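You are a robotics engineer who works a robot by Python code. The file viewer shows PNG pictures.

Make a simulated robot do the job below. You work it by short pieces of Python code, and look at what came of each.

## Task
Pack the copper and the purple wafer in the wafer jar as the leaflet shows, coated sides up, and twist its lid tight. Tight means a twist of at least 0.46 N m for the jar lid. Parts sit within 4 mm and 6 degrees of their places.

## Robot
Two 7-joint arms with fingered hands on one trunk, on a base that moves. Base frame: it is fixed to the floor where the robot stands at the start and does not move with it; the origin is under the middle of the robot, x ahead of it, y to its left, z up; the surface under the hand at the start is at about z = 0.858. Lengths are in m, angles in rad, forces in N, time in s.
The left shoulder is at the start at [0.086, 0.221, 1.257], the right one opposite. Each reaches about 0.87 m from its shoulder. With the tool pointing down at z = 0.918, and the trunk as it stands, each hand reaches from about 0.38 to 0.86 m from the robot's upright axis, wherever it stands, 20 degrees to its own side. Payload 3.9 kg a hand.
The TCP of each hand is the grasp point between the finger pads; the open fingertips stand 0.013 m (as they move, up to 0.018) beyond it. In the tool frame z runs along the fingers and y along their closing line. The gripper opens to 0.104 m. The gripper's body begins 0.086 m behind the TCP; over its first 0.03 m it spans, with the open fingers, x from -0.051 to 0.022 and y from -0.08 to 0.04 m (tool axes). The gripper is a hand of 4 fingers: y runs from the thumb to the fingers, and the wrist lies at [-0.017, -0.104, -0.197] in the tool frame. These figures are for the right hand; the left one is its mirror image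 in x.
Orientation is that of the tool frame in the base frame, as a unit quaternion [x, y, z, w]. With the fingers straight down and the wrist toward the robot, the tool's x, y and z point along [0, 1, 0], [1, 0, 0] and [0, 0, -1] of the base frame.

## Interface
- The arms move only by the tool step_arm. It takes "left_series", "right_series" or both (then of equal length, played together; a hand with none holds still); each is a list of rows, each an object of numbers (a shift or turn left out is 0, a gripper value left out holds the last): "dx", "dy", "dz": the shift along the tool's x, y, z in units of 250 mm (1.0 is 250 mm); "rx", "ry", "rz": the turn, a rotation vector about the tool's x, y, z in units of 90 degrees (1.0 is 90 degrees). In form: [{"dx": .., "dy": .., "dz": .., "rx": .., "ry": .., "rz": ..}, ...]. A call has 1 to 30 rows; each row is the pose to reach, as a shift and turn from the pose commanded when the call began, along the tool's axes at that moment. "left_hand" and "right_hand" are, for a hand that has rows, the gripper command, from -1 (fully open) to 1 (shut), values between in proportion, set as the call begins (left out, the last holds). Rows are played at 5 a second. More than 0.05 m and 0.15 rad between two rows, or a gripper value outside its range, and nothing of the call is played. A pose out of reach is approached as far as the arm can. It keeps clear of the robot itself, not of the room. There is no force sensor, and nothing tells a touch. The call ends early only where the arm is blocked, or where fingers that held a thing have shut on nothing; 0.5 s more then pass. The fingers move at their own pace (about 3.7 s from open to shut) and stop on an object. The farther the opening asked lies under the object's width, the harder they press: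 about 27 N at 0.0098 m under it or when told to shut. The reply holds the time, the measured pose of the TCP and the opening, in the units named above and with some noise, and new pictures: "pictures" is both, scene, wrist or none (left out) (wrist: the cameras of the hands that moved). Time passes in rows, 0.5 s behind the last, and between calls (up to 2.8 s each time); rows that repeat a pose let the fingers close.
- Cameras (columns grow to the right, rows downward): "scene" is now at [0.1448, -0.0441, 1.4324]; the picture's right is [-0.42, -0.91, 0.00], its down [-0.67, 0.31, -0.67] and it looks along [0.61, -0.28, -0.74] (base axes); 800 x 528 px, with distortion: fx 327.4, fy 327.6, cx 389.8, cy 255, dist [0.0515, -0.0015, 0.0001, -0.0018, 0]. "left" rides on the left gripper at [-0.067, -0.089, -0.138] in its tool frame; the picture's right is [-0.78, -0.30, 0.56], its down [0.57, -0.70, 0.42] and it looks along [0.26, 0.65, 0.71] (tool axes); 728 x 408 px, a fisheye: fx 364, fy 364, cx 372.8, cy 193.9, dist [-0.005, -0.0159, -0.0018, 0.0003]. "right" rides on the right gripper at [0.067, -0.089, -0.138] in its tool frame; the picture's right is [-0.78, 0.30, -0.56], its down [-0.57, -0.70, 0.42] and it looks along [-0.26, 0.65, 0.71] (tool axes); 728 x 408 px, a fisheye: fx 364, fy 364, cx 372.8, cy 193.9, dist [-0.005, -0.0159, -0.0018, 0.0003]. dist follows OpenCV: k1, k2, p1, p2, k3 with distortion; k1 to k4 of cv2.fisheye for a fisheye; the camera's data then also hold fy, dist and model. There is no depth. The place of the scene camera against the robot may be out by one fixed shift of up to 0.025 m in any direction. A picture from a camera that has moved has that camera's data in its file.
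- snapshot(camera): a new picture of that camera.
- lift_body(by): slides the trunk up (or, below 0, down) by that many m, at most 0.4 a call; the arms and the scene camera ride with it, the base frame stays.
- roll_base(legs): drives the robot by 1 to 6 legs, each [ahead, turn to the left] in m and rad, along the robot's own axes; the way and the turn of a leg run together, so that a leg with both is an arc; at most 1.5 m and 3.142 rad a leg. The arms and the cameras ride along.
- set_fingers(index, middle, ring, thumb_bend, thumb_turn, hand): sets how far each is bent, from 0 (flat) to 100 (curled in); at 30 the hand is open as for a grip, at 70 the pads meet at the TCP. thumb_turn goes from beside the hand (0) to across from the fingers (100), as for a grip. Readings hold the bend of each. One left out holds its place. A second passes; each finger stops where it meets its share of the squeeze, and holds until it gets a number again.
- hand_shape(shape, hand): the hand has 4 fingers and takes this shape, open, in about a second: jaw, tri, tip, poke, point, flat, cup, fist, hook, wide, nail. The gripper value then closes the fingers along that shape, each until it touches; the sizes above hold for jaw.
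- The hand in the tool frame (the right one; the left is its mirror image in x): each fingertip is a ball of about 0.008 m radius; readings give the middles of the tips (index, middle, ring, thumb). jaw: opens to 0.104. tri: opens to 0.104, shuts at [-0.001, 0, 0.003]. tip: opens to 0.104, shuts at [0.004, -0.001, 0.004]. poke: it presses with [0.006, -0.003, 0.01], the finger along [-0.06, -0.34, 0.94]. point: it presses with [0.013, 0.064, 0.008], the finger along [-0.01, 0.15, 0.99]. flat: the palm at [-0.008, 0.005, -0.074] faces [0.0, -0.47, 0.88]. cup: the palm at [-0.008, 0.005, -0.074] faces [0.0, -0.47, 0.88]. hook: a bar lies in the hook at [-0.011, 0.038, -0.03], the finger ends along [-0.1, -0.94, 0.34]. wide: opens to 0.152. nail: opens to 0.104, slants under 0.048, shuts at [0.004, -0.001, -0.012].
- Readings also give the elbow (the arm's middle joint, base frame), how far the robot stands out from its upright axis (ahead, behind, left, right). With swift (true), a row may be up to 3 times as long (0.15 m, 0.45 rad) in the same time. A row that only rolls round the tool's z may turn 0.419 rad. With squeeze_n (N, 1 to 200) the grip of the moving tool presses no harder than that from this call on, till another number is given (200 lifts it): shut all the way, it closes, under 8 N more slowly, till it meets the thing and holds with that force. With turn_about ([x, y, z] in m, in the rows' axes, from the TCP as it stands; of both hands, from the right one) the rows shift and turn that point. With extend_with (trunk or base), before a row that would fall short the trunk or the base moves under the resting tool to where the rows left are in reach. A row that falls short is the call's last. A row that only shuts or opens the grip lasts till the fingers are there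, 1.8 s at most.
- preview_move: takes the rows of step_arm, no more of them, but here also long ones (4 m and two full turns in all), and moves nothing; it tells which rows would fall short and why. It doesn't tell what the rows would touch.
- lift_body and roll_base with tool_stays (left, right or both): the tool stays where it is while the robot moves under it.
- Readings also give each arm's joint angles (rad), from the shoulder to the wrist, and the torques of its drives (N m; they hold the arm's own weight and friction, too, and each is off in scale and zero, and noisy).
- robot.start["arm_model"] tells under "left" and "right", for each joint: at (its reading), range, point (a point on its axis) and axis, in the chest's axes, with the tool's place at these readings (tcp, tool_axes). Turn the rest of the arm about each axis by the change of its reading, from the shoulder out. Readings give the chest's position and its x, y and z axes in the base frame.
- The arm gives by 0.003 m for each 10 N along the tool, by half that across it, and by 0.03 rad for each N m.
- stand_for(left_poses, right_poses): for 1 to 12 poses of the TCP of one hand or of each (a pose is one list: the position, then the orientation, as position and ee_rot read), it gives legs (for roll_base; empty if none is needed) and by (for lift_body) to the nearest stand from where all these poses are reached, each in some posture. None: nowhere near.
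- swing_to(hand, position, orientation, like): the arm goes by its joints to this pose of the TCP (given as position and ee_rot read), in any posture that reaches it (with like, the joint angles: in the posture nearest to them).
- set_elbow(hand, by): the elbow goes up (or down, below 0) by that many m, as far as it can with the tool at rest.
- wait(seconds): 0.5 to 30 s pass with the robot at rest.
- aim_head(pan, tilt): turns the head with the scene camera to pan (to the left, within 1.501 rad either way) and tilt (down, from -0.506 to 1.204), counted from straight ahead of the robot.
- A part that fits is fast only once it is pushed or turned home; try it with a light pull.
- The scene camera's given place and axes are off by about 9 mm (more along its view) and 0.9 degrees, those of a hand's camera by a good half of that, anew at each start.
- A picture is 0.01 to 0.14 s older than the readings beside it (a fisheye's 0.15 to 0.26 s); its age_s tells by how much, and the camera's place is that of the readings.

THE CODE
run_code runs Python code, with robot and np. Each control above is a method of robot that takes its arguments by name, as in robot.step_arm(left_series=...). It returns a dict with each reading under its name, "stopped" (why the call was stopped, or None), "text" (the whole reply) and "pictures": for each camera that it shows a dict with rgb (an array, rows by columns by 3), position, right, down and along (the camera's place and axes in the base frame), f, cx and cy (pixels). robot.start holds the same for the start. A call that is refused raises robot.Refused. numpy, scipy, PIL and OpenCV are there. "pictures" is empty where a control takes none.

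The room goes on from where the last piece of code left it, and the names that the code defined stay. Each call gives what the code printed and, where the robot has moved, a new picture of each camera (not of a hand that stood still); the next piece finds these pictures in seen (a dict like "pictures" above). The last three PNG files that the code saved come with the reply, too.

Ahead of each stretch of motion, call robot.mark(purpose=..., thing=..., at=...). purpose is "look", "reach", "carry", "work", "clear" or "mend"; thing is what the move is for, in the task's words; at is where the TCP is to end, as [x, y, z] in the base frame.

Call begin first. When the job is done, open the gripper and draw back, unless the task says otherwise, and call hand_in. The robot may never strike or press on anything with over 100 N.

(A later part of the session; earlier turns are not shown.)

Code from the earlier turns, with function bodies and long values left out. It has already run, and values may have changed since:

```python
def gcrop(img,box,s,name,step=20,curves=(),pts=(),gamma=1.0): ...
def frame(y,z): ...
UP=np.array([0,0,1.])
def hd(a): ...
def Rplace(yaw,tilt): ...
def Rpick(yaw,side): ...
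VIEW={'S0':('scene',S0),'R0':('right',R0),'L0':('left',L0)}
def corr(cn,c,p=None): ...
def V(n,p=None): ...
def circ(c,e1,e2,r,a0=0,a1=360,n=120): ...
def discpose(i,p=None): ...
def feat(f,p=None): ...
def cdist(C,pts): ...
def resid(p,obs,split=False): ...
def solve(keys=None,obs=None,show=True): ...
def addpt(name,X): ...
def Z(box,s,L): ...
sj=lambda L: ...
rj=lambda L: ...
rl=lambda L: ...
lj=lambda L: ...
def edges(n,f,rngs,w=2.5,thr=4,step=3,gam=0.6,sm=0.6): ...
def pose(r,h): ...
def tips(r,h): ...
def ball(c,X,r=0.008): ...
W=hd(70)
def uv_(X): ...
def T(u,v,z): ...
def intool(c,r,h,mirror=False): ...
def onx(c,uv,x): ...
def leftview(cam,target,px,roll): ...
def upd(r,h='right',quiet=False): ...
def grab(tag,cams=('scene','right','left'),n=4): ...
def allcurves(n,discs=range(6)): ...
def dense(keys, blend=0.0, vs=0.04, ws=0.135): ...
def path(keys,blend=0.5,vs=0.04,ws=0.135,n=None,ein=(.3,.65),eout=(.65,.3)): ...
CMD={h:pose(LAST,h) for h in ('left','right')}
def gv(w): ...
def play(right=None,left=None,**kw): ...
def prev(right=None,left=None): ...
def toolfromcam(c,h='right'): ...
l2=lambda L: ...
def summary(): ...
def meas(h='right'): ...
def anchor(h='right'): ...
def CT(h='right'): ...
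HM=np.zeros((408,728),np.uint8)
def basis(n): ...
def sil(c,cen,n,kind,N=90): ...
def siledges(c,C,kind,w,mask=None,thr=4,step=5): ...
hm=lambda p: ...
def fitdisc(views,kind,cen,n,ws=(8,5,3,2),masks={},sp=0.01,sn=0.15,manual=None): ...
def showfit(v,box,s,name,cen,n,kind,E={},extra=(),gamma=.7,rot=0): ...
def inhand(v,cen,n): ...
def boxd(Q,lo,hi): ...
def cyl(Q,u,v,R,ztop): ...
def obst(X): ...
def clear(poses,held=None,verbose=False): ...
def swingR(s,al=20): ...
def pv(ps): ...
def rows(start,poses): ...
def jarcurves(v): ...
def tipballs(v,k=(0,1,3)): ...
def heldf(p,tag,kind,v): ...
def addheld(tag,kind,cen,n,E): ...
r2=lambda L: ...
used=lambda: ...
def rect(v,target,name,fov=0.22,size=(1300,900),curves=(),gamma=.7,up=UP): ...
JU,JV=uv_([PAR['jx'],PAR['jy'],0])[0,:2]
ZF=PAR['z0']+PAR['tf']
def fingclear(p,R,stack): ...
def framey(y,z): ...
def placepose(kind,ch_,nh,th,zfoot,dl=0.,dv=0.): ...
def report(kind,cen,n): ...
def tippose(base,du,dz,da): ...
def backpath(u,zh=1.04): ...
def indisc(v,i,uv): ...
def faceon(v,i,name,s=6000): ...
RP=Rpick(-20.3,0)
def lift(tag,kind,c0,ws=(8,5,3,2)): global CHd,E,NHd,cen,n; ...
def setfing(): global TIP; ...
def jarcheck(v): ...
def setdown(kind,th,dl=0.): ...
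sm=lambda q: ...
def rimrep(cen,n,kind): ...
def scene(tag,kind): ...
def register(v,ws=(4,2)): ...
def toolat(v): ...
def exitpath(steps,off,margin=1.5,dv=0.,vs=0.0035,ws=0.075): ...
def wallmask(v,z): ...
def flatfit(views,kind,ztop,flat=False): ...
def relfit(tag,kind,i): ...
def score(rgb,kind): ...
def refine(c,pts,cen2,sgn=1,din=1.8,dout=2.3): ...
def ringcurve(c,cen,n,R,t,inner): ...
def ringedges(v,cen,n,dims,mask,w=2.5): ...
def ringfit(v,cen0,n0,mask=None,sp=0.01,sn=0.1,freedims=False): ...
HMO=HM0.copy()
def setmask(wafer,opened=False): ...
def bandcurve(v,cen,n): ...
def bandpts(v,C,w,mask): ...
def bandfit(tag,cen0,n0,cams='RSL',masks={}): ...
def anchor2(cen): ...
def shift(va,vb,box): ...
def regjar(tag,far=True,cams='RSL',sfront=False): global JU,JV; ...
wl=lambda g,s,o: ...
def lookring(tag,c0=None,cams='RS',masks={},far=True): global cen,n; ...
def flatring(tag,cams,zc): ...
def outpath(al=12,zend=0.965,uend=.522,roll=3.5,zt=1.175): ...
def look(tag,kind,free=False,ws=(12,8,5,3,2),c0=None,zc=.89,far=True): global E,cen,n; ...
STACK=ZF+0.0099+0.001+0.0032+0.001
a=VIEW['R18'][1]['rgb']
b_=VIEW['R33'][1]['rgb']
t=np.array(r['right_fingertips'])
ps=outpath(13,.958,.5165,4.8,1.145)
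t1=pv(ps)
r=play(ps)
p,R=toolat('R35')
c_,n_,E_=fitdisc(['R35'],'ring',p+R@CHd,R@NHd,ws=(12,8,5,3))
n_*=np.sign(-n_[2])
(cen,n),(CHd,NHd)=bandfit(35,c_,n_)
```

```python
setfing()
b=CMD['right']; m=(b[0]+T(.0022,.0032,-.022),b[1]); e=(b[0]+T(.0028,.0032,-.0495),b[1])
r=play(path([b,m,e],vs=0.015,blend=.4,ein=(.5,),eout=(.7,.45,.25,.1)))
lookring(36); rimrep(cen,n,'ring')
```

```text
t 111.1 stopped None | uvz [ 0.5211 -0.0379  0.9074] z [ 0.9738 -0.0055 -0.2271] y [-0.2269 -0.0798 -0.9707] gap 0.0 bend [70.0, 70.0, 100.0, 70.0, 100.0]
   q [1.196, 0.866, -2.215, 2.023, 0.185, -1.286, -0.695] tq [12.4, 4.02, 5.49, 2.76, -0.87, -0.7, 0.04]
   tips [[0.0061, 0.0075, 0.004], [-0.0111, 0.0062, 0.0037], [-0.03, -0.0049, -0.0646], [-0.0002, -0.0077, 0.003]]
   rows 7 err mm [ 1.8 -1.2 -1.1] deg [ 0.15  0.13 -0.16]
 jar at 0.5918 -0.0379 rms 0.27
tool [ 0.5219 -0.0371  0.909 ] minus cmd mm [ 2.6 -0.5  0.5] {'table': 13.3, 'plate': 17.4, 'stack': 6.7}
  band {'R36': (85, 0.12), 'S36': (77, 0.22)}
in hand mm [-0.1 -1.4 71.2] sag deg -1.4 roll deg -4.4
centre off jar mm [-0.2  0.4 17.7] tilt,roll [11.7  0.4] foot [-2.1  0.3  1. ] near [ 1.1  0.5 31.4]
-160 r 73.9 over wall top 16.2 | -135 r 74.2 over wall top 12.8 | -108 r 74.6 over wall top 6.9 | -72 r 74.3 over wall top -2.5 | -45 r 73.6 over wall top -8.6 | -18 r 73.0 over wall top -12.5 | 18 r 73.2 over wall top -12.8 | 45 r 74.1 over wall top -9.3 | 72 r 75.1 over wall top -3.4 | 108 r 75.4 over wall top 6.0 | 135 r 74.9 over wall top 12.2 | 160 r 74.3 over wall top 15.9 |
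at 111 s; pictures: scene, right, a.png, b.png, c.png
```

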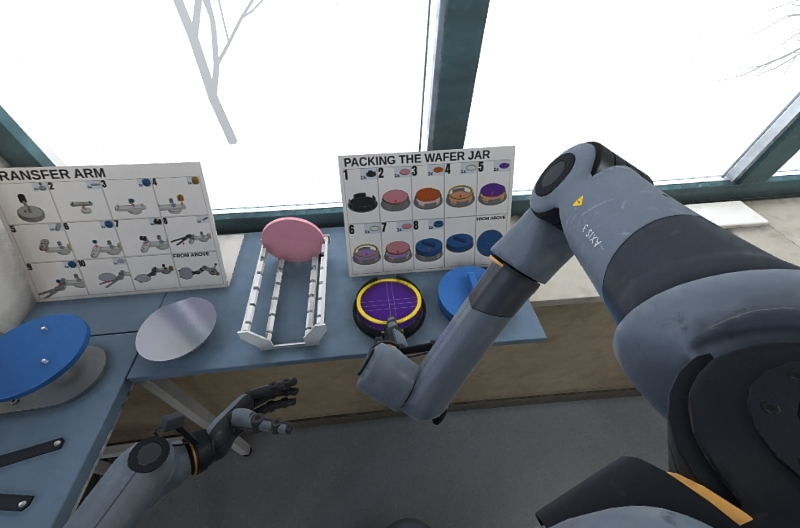

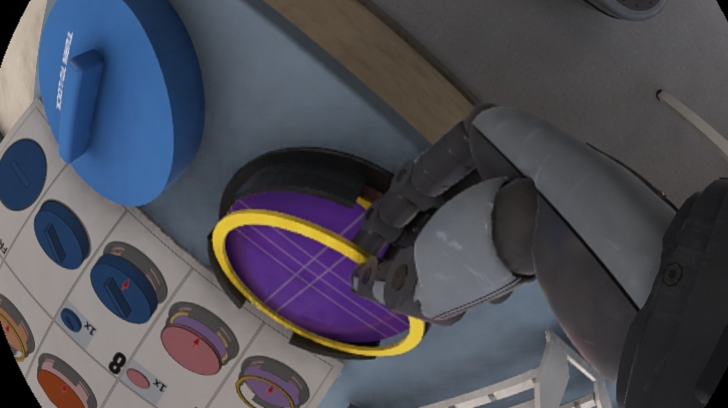

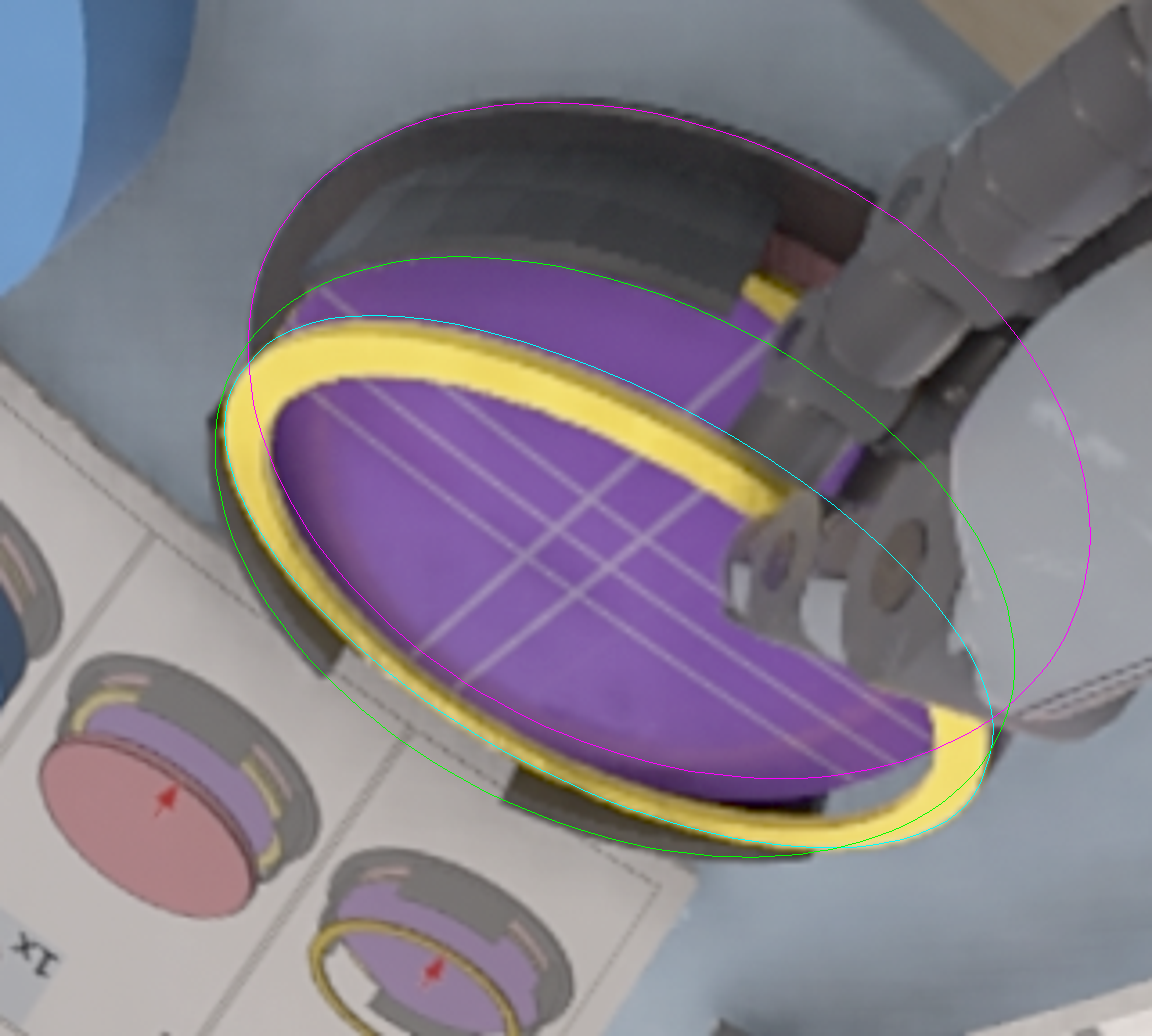

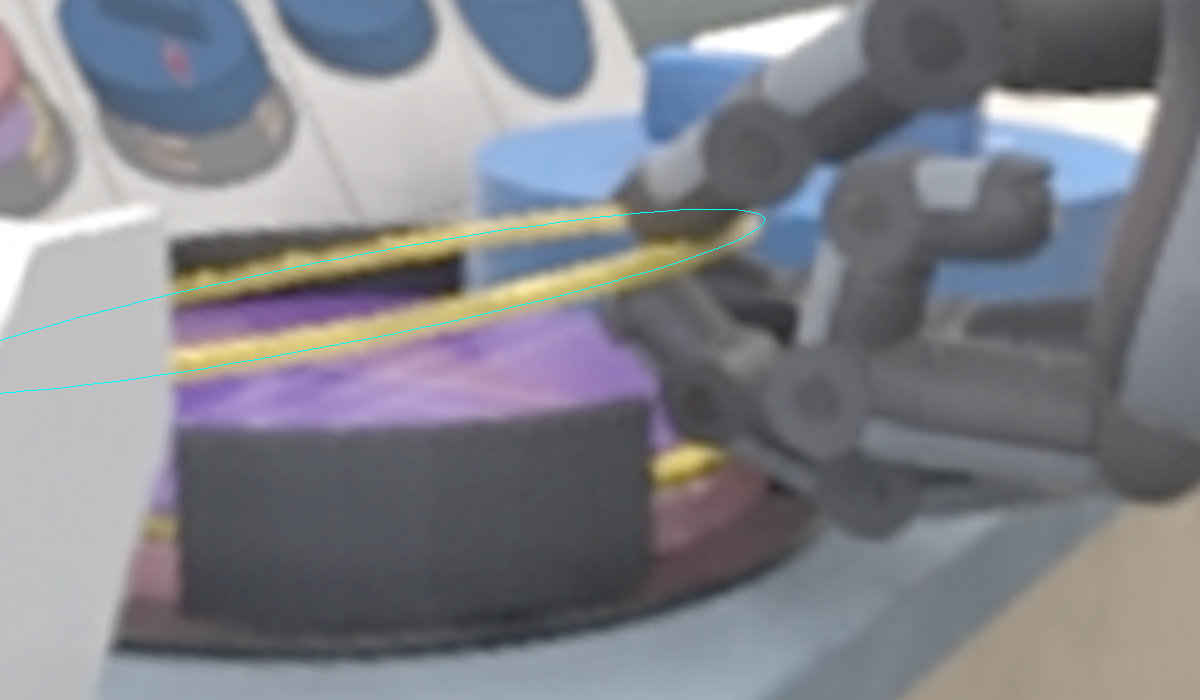

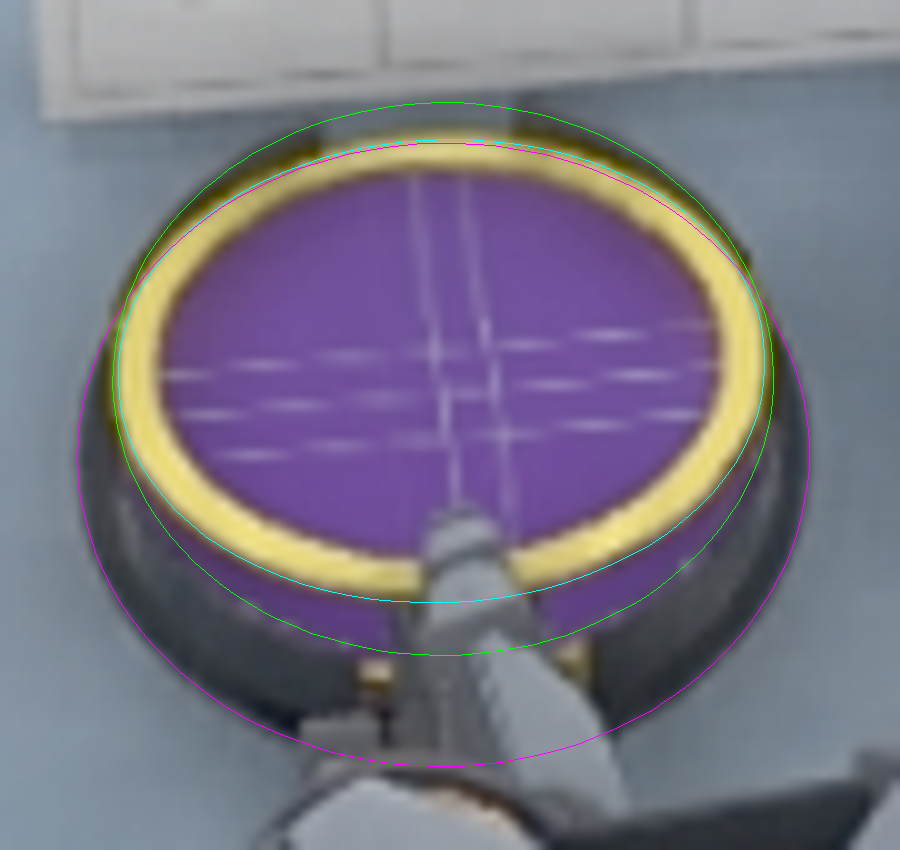

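```python
b=CMD['right']; e=tippose(b,.0013,-.0036,-1.0); e=(e[0]-W*.0006,e[1])
r=play(path([b,e],ein=(),eout=(1,.5)))
r=upd(robot.set_fingers(thumb_bend=58,hand='right')); setfing(); setmask(False,True)
lookring(37); rimrep(cen,n,'ring')
```

```text
t 111.8 stopped None | uvz [ 0.521  -0.0388  0.9036] z [ 0.9777 -0.0035 -0.2098] y [-0.2094 -0.0819 -0.9744] gap 0.0 bend [70.0, 70.0, 100.0, 70.0, 100.0]
   q [1.182, 0.852, -2.218, 2.004, 0.169, -1.299, -0.682] tq [13.21, 4.49, 5.13, 2.75, -0.92, -0.65, 0.01]
   tips [[0.0061, 0.0075, 0.004], [-0.0113, 0.0063, 0.0048], [-0.03, -0.0049, -0.0646], [-0.0002, -0.0077, 0.003]]
   rows 2 err mm [ 0.5 -1.6 -1.3] deg [ 0.06  0.11 -0.02]
t 113.0 stopped None | uvz [ 0.5213 -0.0387  0.9038] z [ 0.9777 -0.0035 -0.2098] y [-0.2094 -0.0819 -0.9744] gap 0.0187 bend [70.0, 70.0, 100.0, 60.0, 100.0]
   q [1.183, 0.852, -2.217, 2.004, 0.169, -1.299, -0.682] tq [12.46, 4.22, 5.24, 2.74, -0.93, -0.67, 0.03]
   tips [[0.0061, 0.0075, 0.004], [-0.0113, 0.0063, 0.0048], [-0.03, -0.0049, -0.0646], [-0.0031, -0.0241, 0.0028]]
 jar at 0.5921 -0.0379 rms 0.31
tool [ 0.5224 -0.0373  0.9049] minus cmd mm [2. 0. 0.] {'table': 8.5, 'plate': 12.8, 'stack': 2.4}
  band {'R37': (73, 0.12), 'S37': (75, 0.26)}
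in hand mm [ 0.3 -2.6 70.9] sag deg -1.0 roll deg -5.1
centre off jar mm [ 0.3 -0.1 16. ] tilt,roll [11.1 -0.3] foot [-1.4 -0.1  0. ] near [ 1.4 -0.2 28.9]
-160 r 73.9 over wall top 13.5 | -135 r 74.5 over wall top 10.0 | -108 r 75.0 over wall top 4.2 | -72 r 75.0 over wall top -4.8 | -45 r 74.3 over wall top -10.4 | -18 r 73.7 over wall top -13.8 | 18 r 73.7 over wall top -13.6 | 45 r 74.2 over wall top -9.9 | 72 r 74.7 over wall top -4.0 | 108 r 74.7 over wall top 4.9 | 135 r 74.2 over wall top 10.6 | 160 r 73.7 over wall top 13.8 |
at 113 s; pictures: scene, right, a.png, b.png, c.png
```

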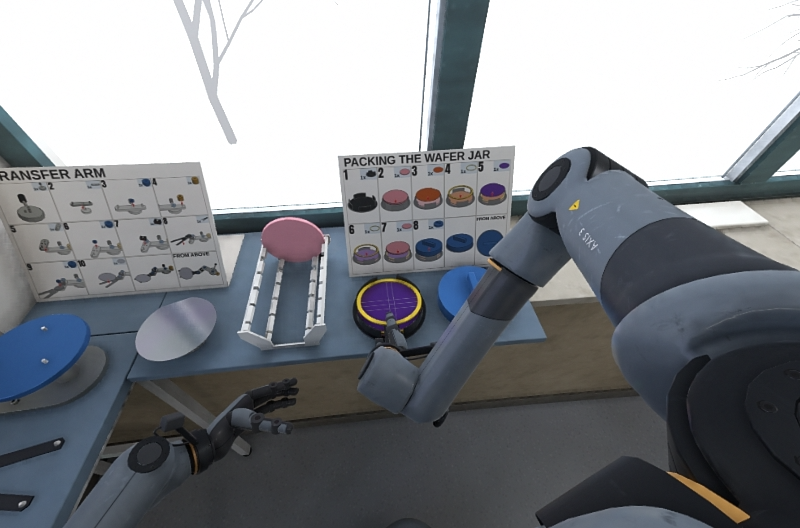

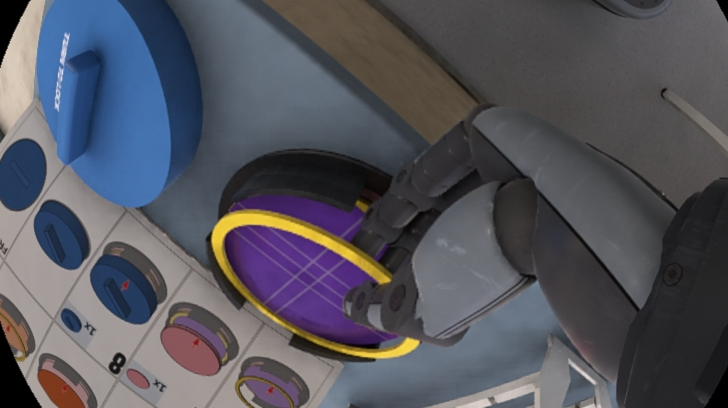

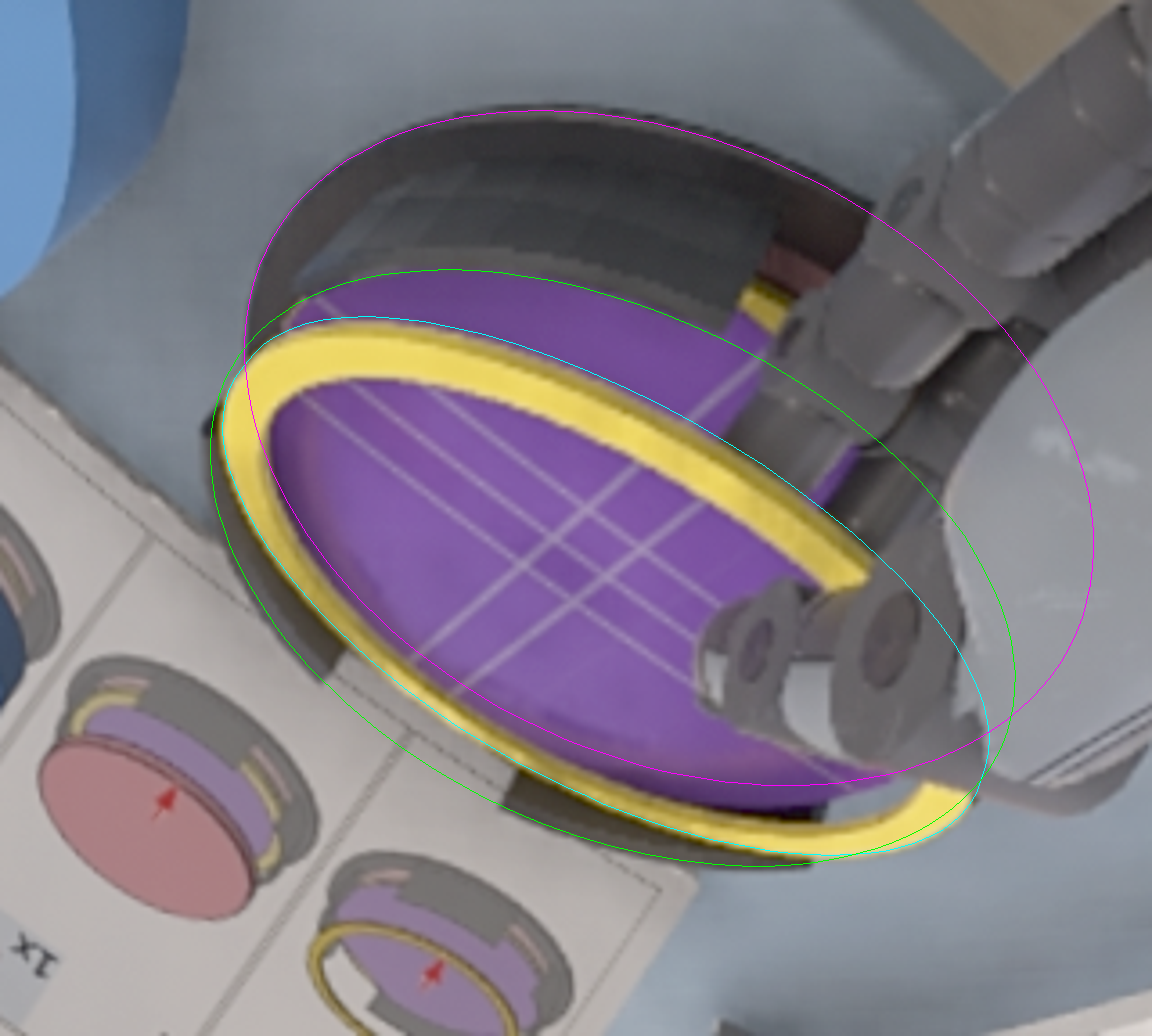

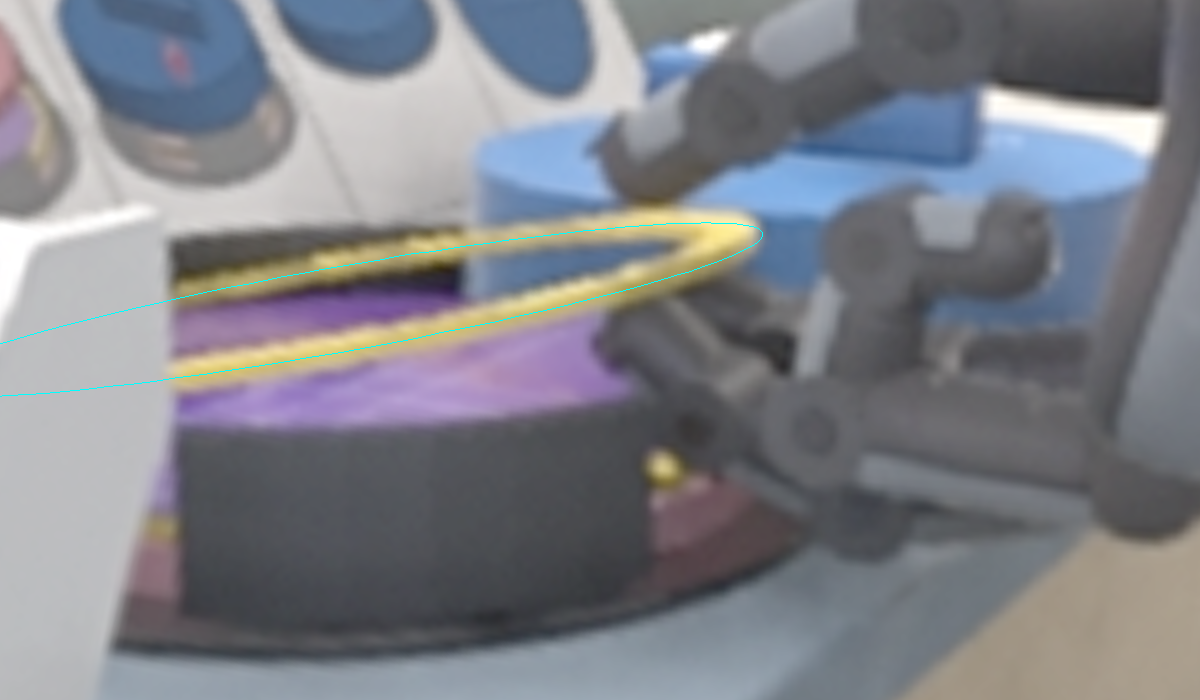

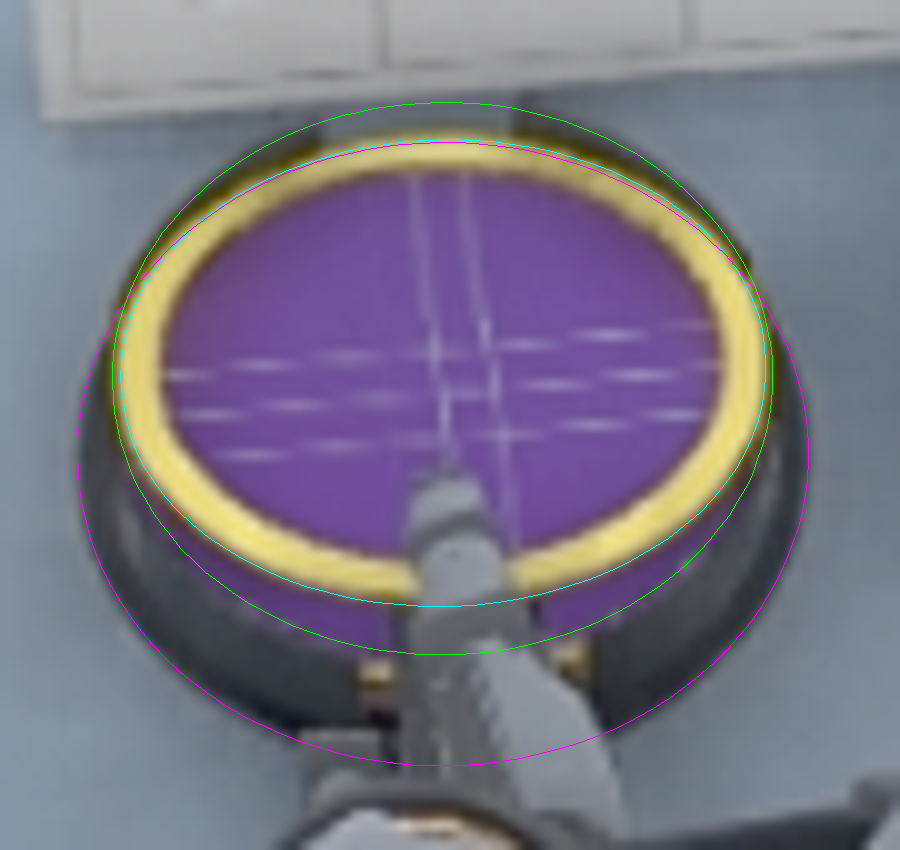

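```python
ps=exitpath([(-.002,15),(-.005,30),(-.0095,33),(-.015,33),(-.021,33)],T(.0016,-.0005,0),margin=1.2)
t1=pv(ps); print(t1); assert t1=='every row is in reach'
robot.mark(purpose='clear',thing='second yellow ring',at=list(map(float,ps[-1][0])))
r=play(ps)
grab(38); regjar(38,far=False,cams='RL')
(cen,n),_=flatring(38,'R',STACK+.0015)
showfit('R38',(130,160,470,408),3.6,'a.png',T(JU,JV,STACK+.0015),UP,'ring',{},jarcurves('R38'),gamma=.6)
rect('L38',T(.54,JV,.88),'b.png',0.17,(1300,700),[],gamma=.6);
```

```text
[-67.8   1.   19.4] 14.0 {'table': 8.6, 'plate': 12.8, 'stack': 2.1}
[-68.3   1.   17.1] 18.0 {'table': 9.1, 'plate': 12.9, 'stack': 1.6}
[-68.9   1.   14.9] 22.0 {'table': 9.8, 'plate': 13.1, 'stack': 1.5}
[-69.4   1.   12.8] 26.0 {'table': 10.7, 'plate': 12.2, 'stack': 1.7}
[-70.1   1.   11.3] 30.0 {'table': 12.4, 'plate': 11.8, 'stack': 1.0}
[-70.9   1.   10.2] 34.0 {'table': 14.4, 'plate': 11.7, 'stack': 0.8}
[-71.7   1.    9.2] 38.0 {'table': 14.4, 'plate': 11.7, 'stack': 0.9}
[-73.2   1.    8.2] 42.0 {'table': 14.5, 'plate': 11.9, 'stack': 1.6}
[-76.6   1.    7.4] 44.0 {'table': 14.4, 'plate': 12.5, 'stack': 0.9}
[-79.4   1.    5.7] 45.0 {'table': 12.9, 'plate': 12.1, 'stack': 0.5}
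[-82.1   1.    3.9] 45.0 {'table': 11.1, 'plate': 10.7, 'stack': 1.1}
[-85.3   1.    3.3] 45.0 {'table': 10.5, 'plate': 11.0, 'stack': 3.7}
[-88.5   1.    3.2] 45.0 {'table': 10.3, 'plate': 11.7, 'stack': 6.8}
every row is in reach
t 116.0 stopped None | uvz [ 0.5059 -0.0391  0.8865] z [ 0.7068 -0.0047 -0.7074] y [-0.7055 -0.0792 -0.7043] gap 0.0206 bend [70.0, 70.0, 100.0, 60.0, 100.0]
   q [1.37, 0.976, -2.157, 2.058, 0.885, -0.85, -1.166] tq [13.44, 4.06, 6.17, 1.54, -0.61, -0.06, 0.01]
   tips [[0.0061, 0.0075, 0.004], [-0.0113, 0.0063, 0.0048], [-0.03, -0.0049, -0.0646], [-0.0032, -0.026, 0.0026]]
   rows 13 err mm [ 1.8 -1.8 -1.1] deg [-0.01  0.03 -0.17]
 jar at 0.5917 -0.0376 rms 0.23
  band {'R38': (39, 0.1)}
in hand mm [  4.1 -55.4  67. ] sag deg -45.1 roll deg -4.6
centre off jar mm [ 0.2 -0.4  2.6] tilt,roll [-0.  -0.1] foot [ 0.2 -0.4  1.2] near [ 0.2 -0.4  1.1]
at 116 s; pictures: scene, right, a.png, b.png
```

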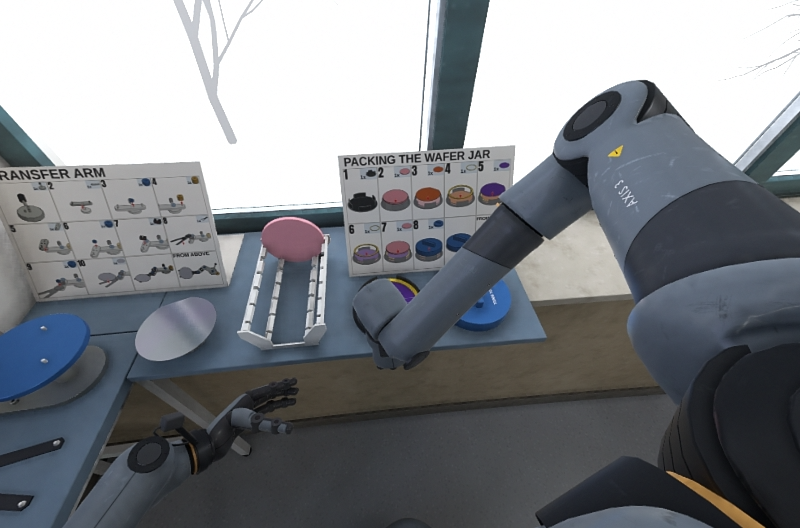

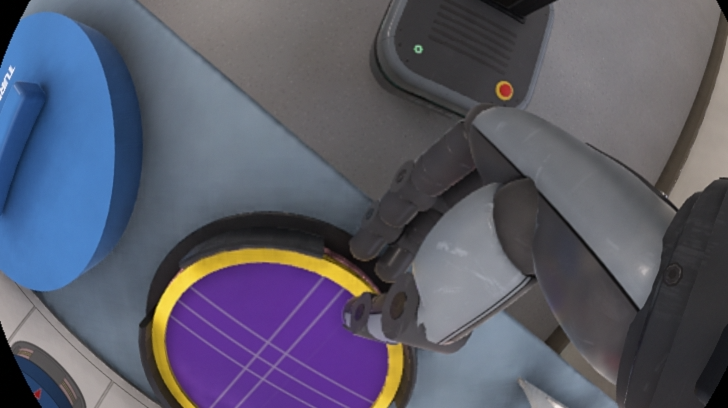

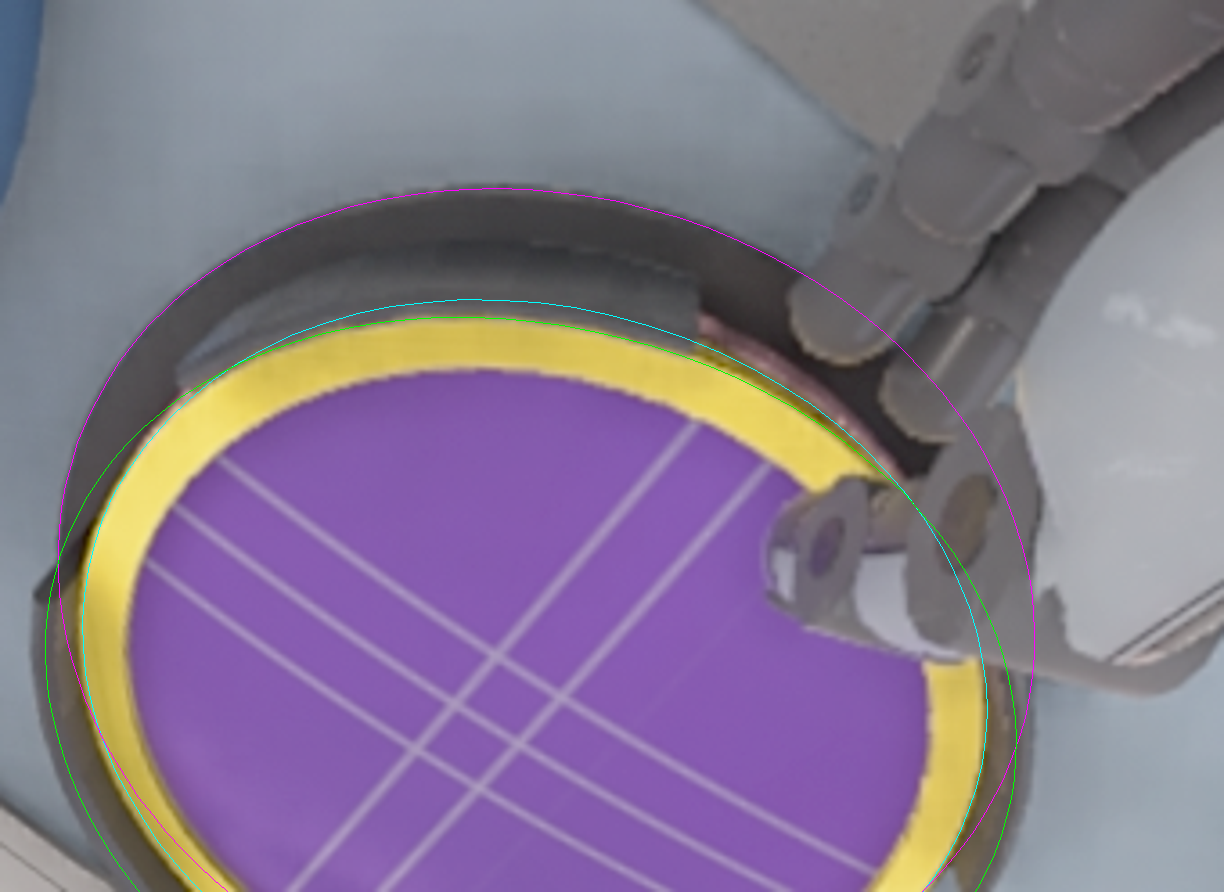

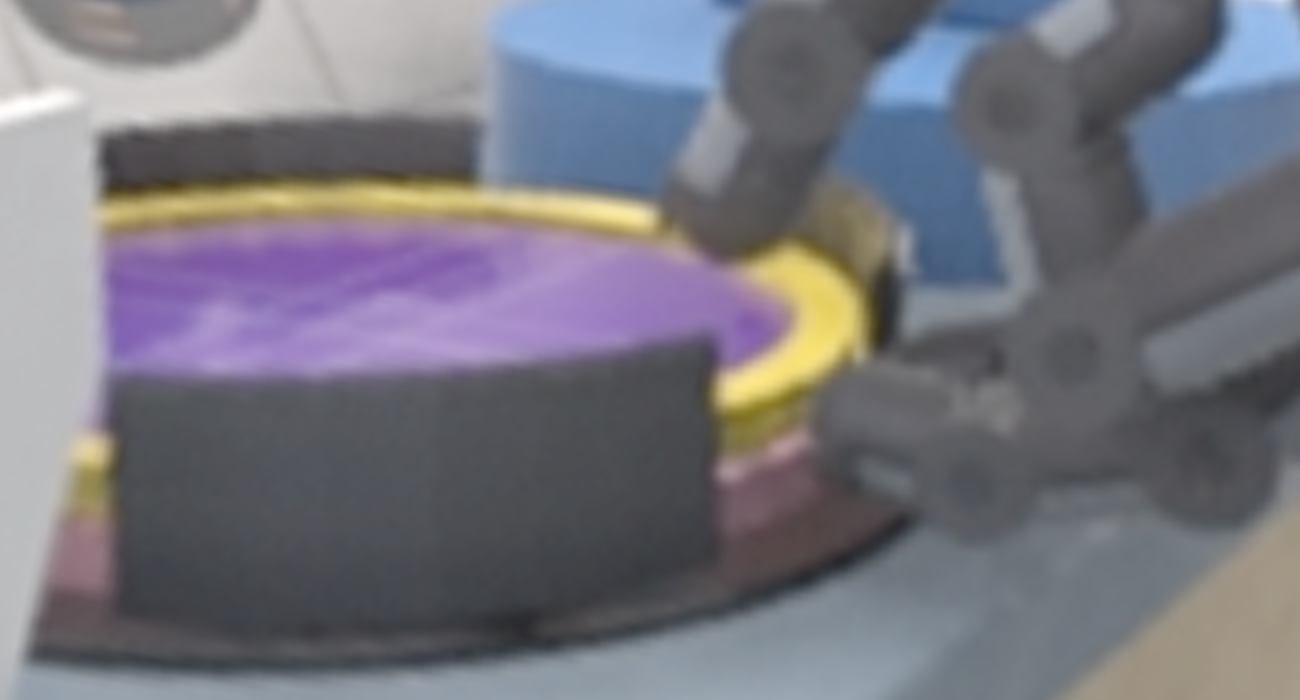

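```python
STACK=ZF+0.0099+0.001+0.0032+0.001+0.0038
robot.mark(purpose='reach',thing='second pink pad',at=list(map(float,T(.7605,.1865,1.0168))))
ps=backpath(.757,1.043); clear(ps); t1=pv(ps); print(t1)
assert t1=='every row is in reach'
r=play(ps,right_hand=gv(0.026))
grab(39); setmask(False,True)
print(uv_(toolat('R39')[0])); top=relfit(39,'pad',5)
c=V('S39'); gcrop(c['rgb'],(345,265,435,350),10,'b.png',0,gamma=.7)
```

```text
clearance mm,row {'rack': (76, 4), 'table': (24, 0), 'discs': (1, 24), 'leaflet': (75, 20), 'jar': (-7, 0), 'lid': (116, 0), 'left': (100, 0)} rows 25
every row is in reach
t 121.4 stopped None | uvz [0.7583 0.185  1.0411] z [-0.0039 -0.0021 -1.    ] y [ 1.     -0.0063 -0.0039] gap 0.025 bend [60.0, 60.0, 95.0, 61.0, 100.0]
   q [1.358, 0.408, -1.513, 0.904, 0.934, -1.047, 1.393] tq [21.61, 5.56, 6.67, -0.81, -1.42, 0.27, 0.06]
   tips [[0.0085, 0.0208, 0.0036], [-0.011, 0.0214, 0.0043], [-0.0303, -0.0073, -0.0537], [0.0001, -0.0225, 0.0035]]
   rows 25 err mm [ 1.3 -2.  -1.9] deg [-0.12  0.23 -0.06]
[[0.7594 0.1866 1.0414]]
  R39 77 pts, median 0.11 outliers 1
in hand mm [-0.1  1.3 96.4] sag deg 0.1 roll deg -0.1
top in tool mm [-0.1  1.1 21.8] world [[0.7602 0.1866 0.945 ]]
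at 121 s; pictures: scene, right, a.png, b.png
```

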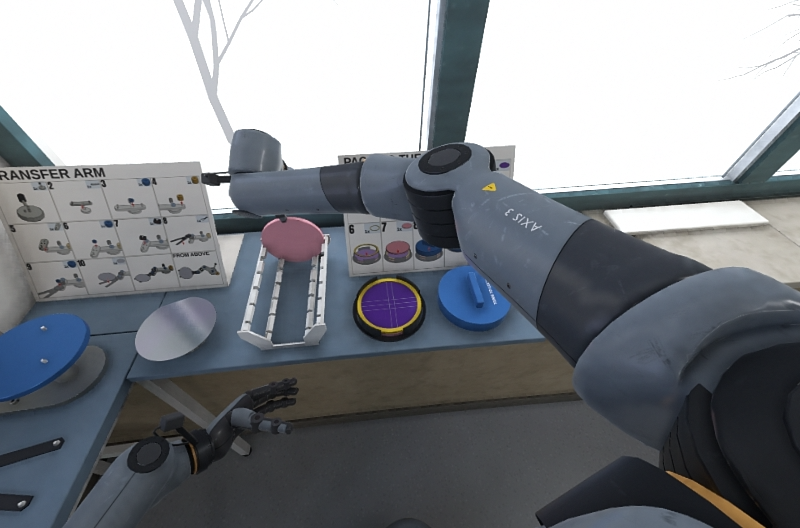

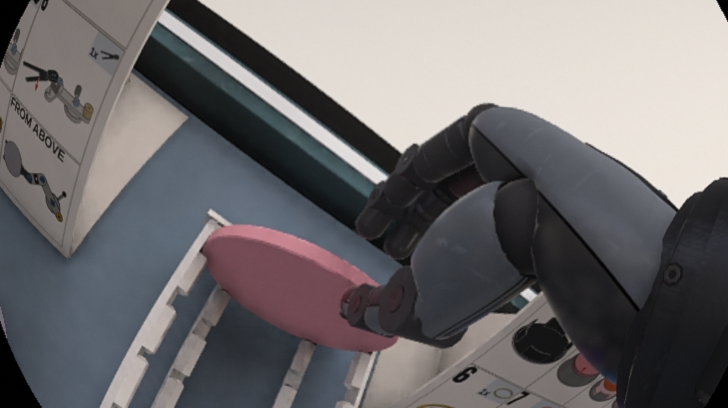

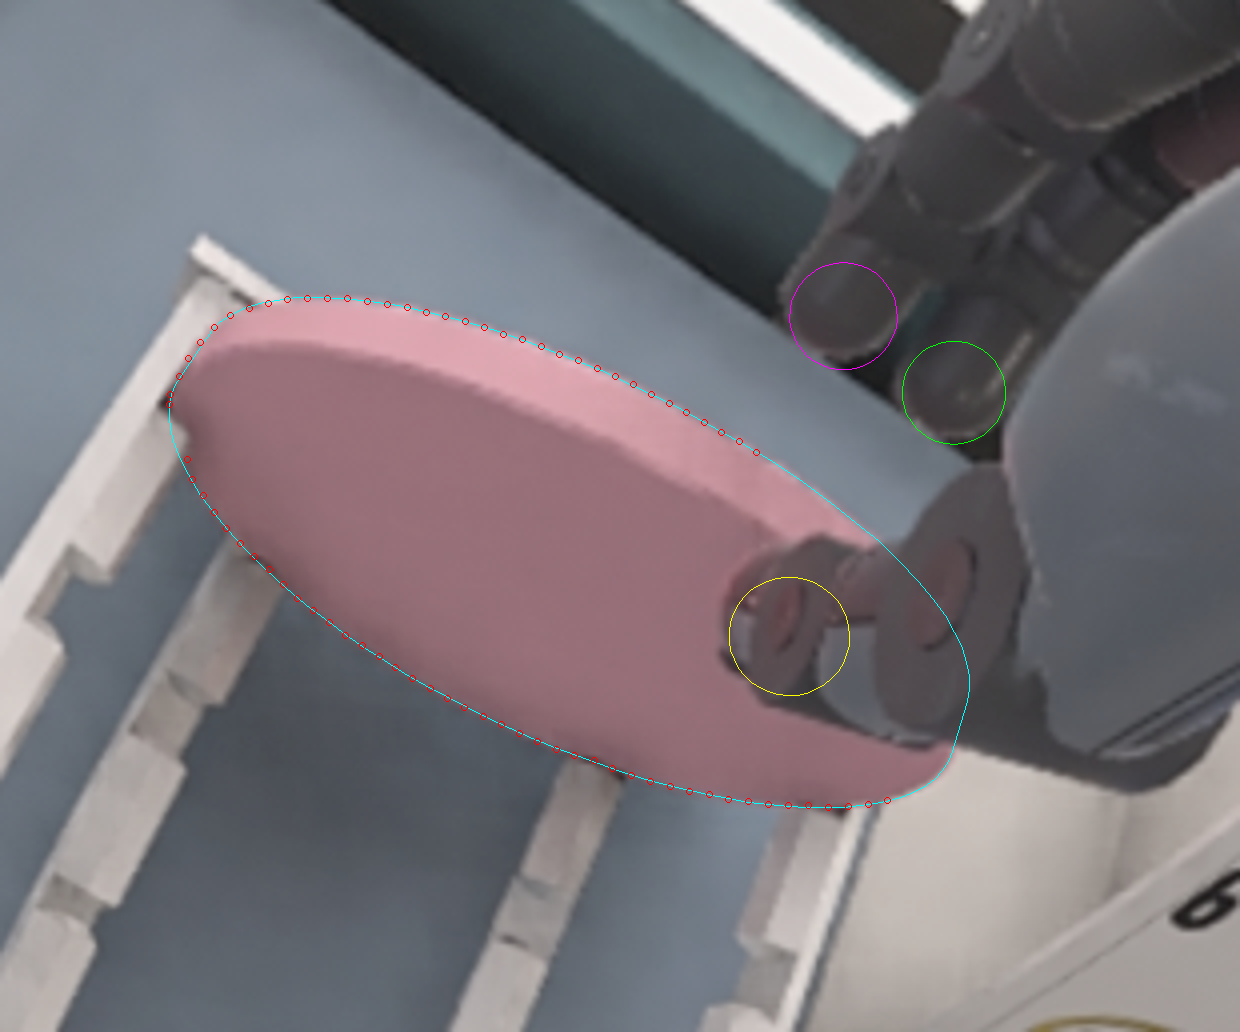

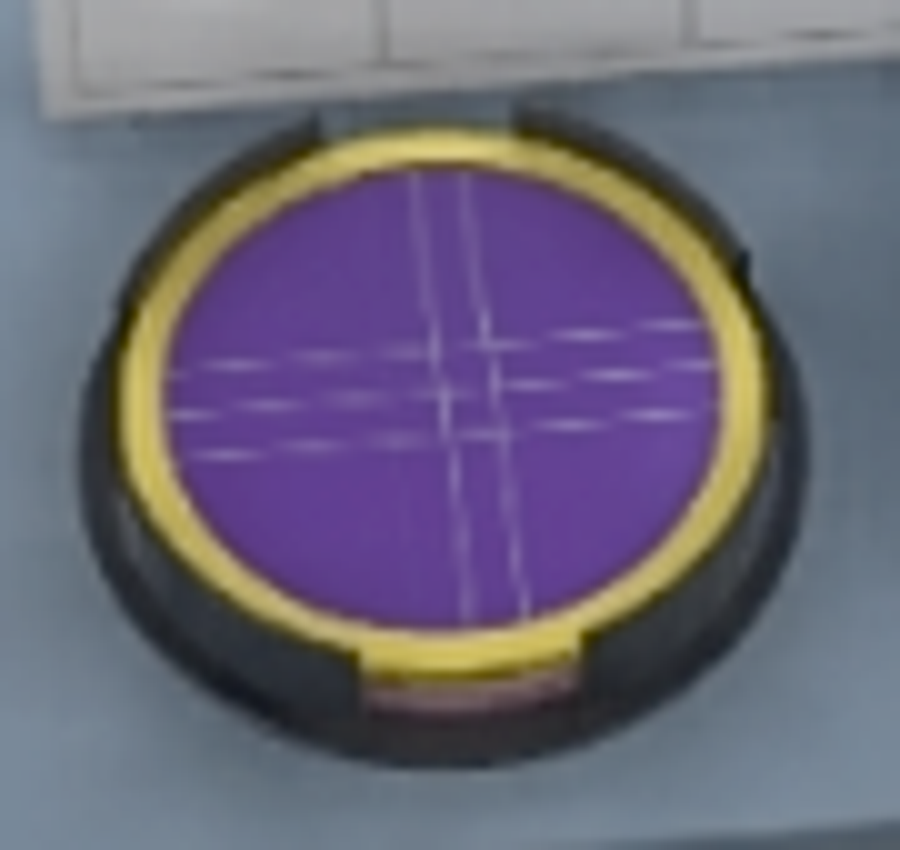

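```python
b=CMD['right']
r=play(path([b,(b[0]+T(.0018,.0009,-.0248),RP)],vs=0.02,ein=(.5,),eout=(.7,.3,.1)))
grab(40,('right',)); top=relfit(40,'pad',5); assert -0.0055<top[2]<-0.001 and abs(top[1])<0.004
r=play([CMD['right']],right_hand=1.0,squeeze_n=8)
t=np.array(r['right_fingertips']); print(t[:2,1].mean()-t[3,1]); assert r['stopped'] is None and 0.02<t[:2,1].mean()-t[3,1]<0.027
robot.mark(purpose='carry',thing='second pink pad',at=list(map(float,T(.522,JV,.915))))
setmask(False); HM[:]=np.maximum(HM,HMO)
lift(41,'pad',np.array([-.001,-.002,.0715]))
INRACK=[]
ps=outpath(12,.962,.5175,2.8,1.135); clear(ps,(CHd,NHd)); print(pv(ps))
```

```text
t 122.5 stopped None | uvz [0.7594 0.1864 1.0172] z [-0.0056 -0.001  -1.    ] y [ 1.     -0.0063 -0.0056] gap 0.025 bend [60.0, 60.0, 95.0, 61.0, 100.0]
   q [1.326, 0.351, -1.525, 0.815, 0.922, -1.0, 1.384] tq [21.56, 5.06, 5.9, -0.8, -1.31, 0.19, 0.15]
   tips [[0.0085, 0.0208, 0.0036], [-0.011, 0.0214, 0.0043], [-0.0303, -0.0073, -0.0537], [0.0001, -0.0225, 0.0035]]
   rows 4 err mm [ 0.6 -1.5 -1. ] deg [-0.06  0.32 -0.06]
  R40 82 pts, median 0.15 outliers 0
in hand mm [-1.9  0.6 72.6] sag deg 0.3 roll deg 0.1
top in tool mm [-1.9  0.2 -2. ] world [[0.7596 0.1854 0.9438]]
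t 124.2 stopped None | uvz [0.7594 0.1863 1.0172] z [-0.0039 -0.0021 -1.    ] y [ 1.     -0.0063 -0.0039] gap 0.0067 bend [68.0, 68.0, 99.0, 68.0, 100.0]
   q [1.326, 0.353, -1.525, 0.817, 0.92, -1.0, 1.384] tq [21.87, 4.88, 6.25, -0.8, -1.24, 0.17, 0.1]
   tips [[0.0081, 0.0113, 0.0038], [-0.0109, 0.0111, 0.0032], [-0.03, -0.0074, -0.0584], [-0.0004, -0.0106, 0.0027]]
   rows 1 err mm [ 0.6 -1.6 -1. ] deg [-0.12  0.23 -0.06]
0.0218
t 126.0 stopped None | uvz [0.7601 0.187  1.1136] z [-0.0039 -0.0021 -1.    ] y [ 1.     -0.0063 -0.0039] gap 0.0067 bend [68.0, 68.0, 100.0, 68.0, 100.0]
   q [1.449, 0.485, -1.463, 1.002, 0.993, -1.152, 1.349] tq [21.84, 5.43, 7.49, -1.23, -1.27, 0.15, 0.07]
   tips [[0.0081, 0.0113, 0.0038], [-0.0109, 0.0111, 0.0032], [-0.0303, -0.0048, -0.0648], [-0.0004, -0.0106, 0.0027]]
   rows 7 err mm [ 1.3 -0.9  0.4] deg [-0.12  0.23 -0.06]
  R41 87 pts, median 0.11 outliers 0
in hand mm [-0.8  0.2 71.6] sag deg -0.8 roll deg -0.9
clearance mm,row {'rack': (28, 0), 'table': (65, 26), 'discs': (950, 0), 'leaflet': (11, 3), 'jar': (36, 26), 'lid': (45, 21), 'left': (116, 25)} rows 27
every row is in reach
at 126 s; pictures: scene, right, a.png
```

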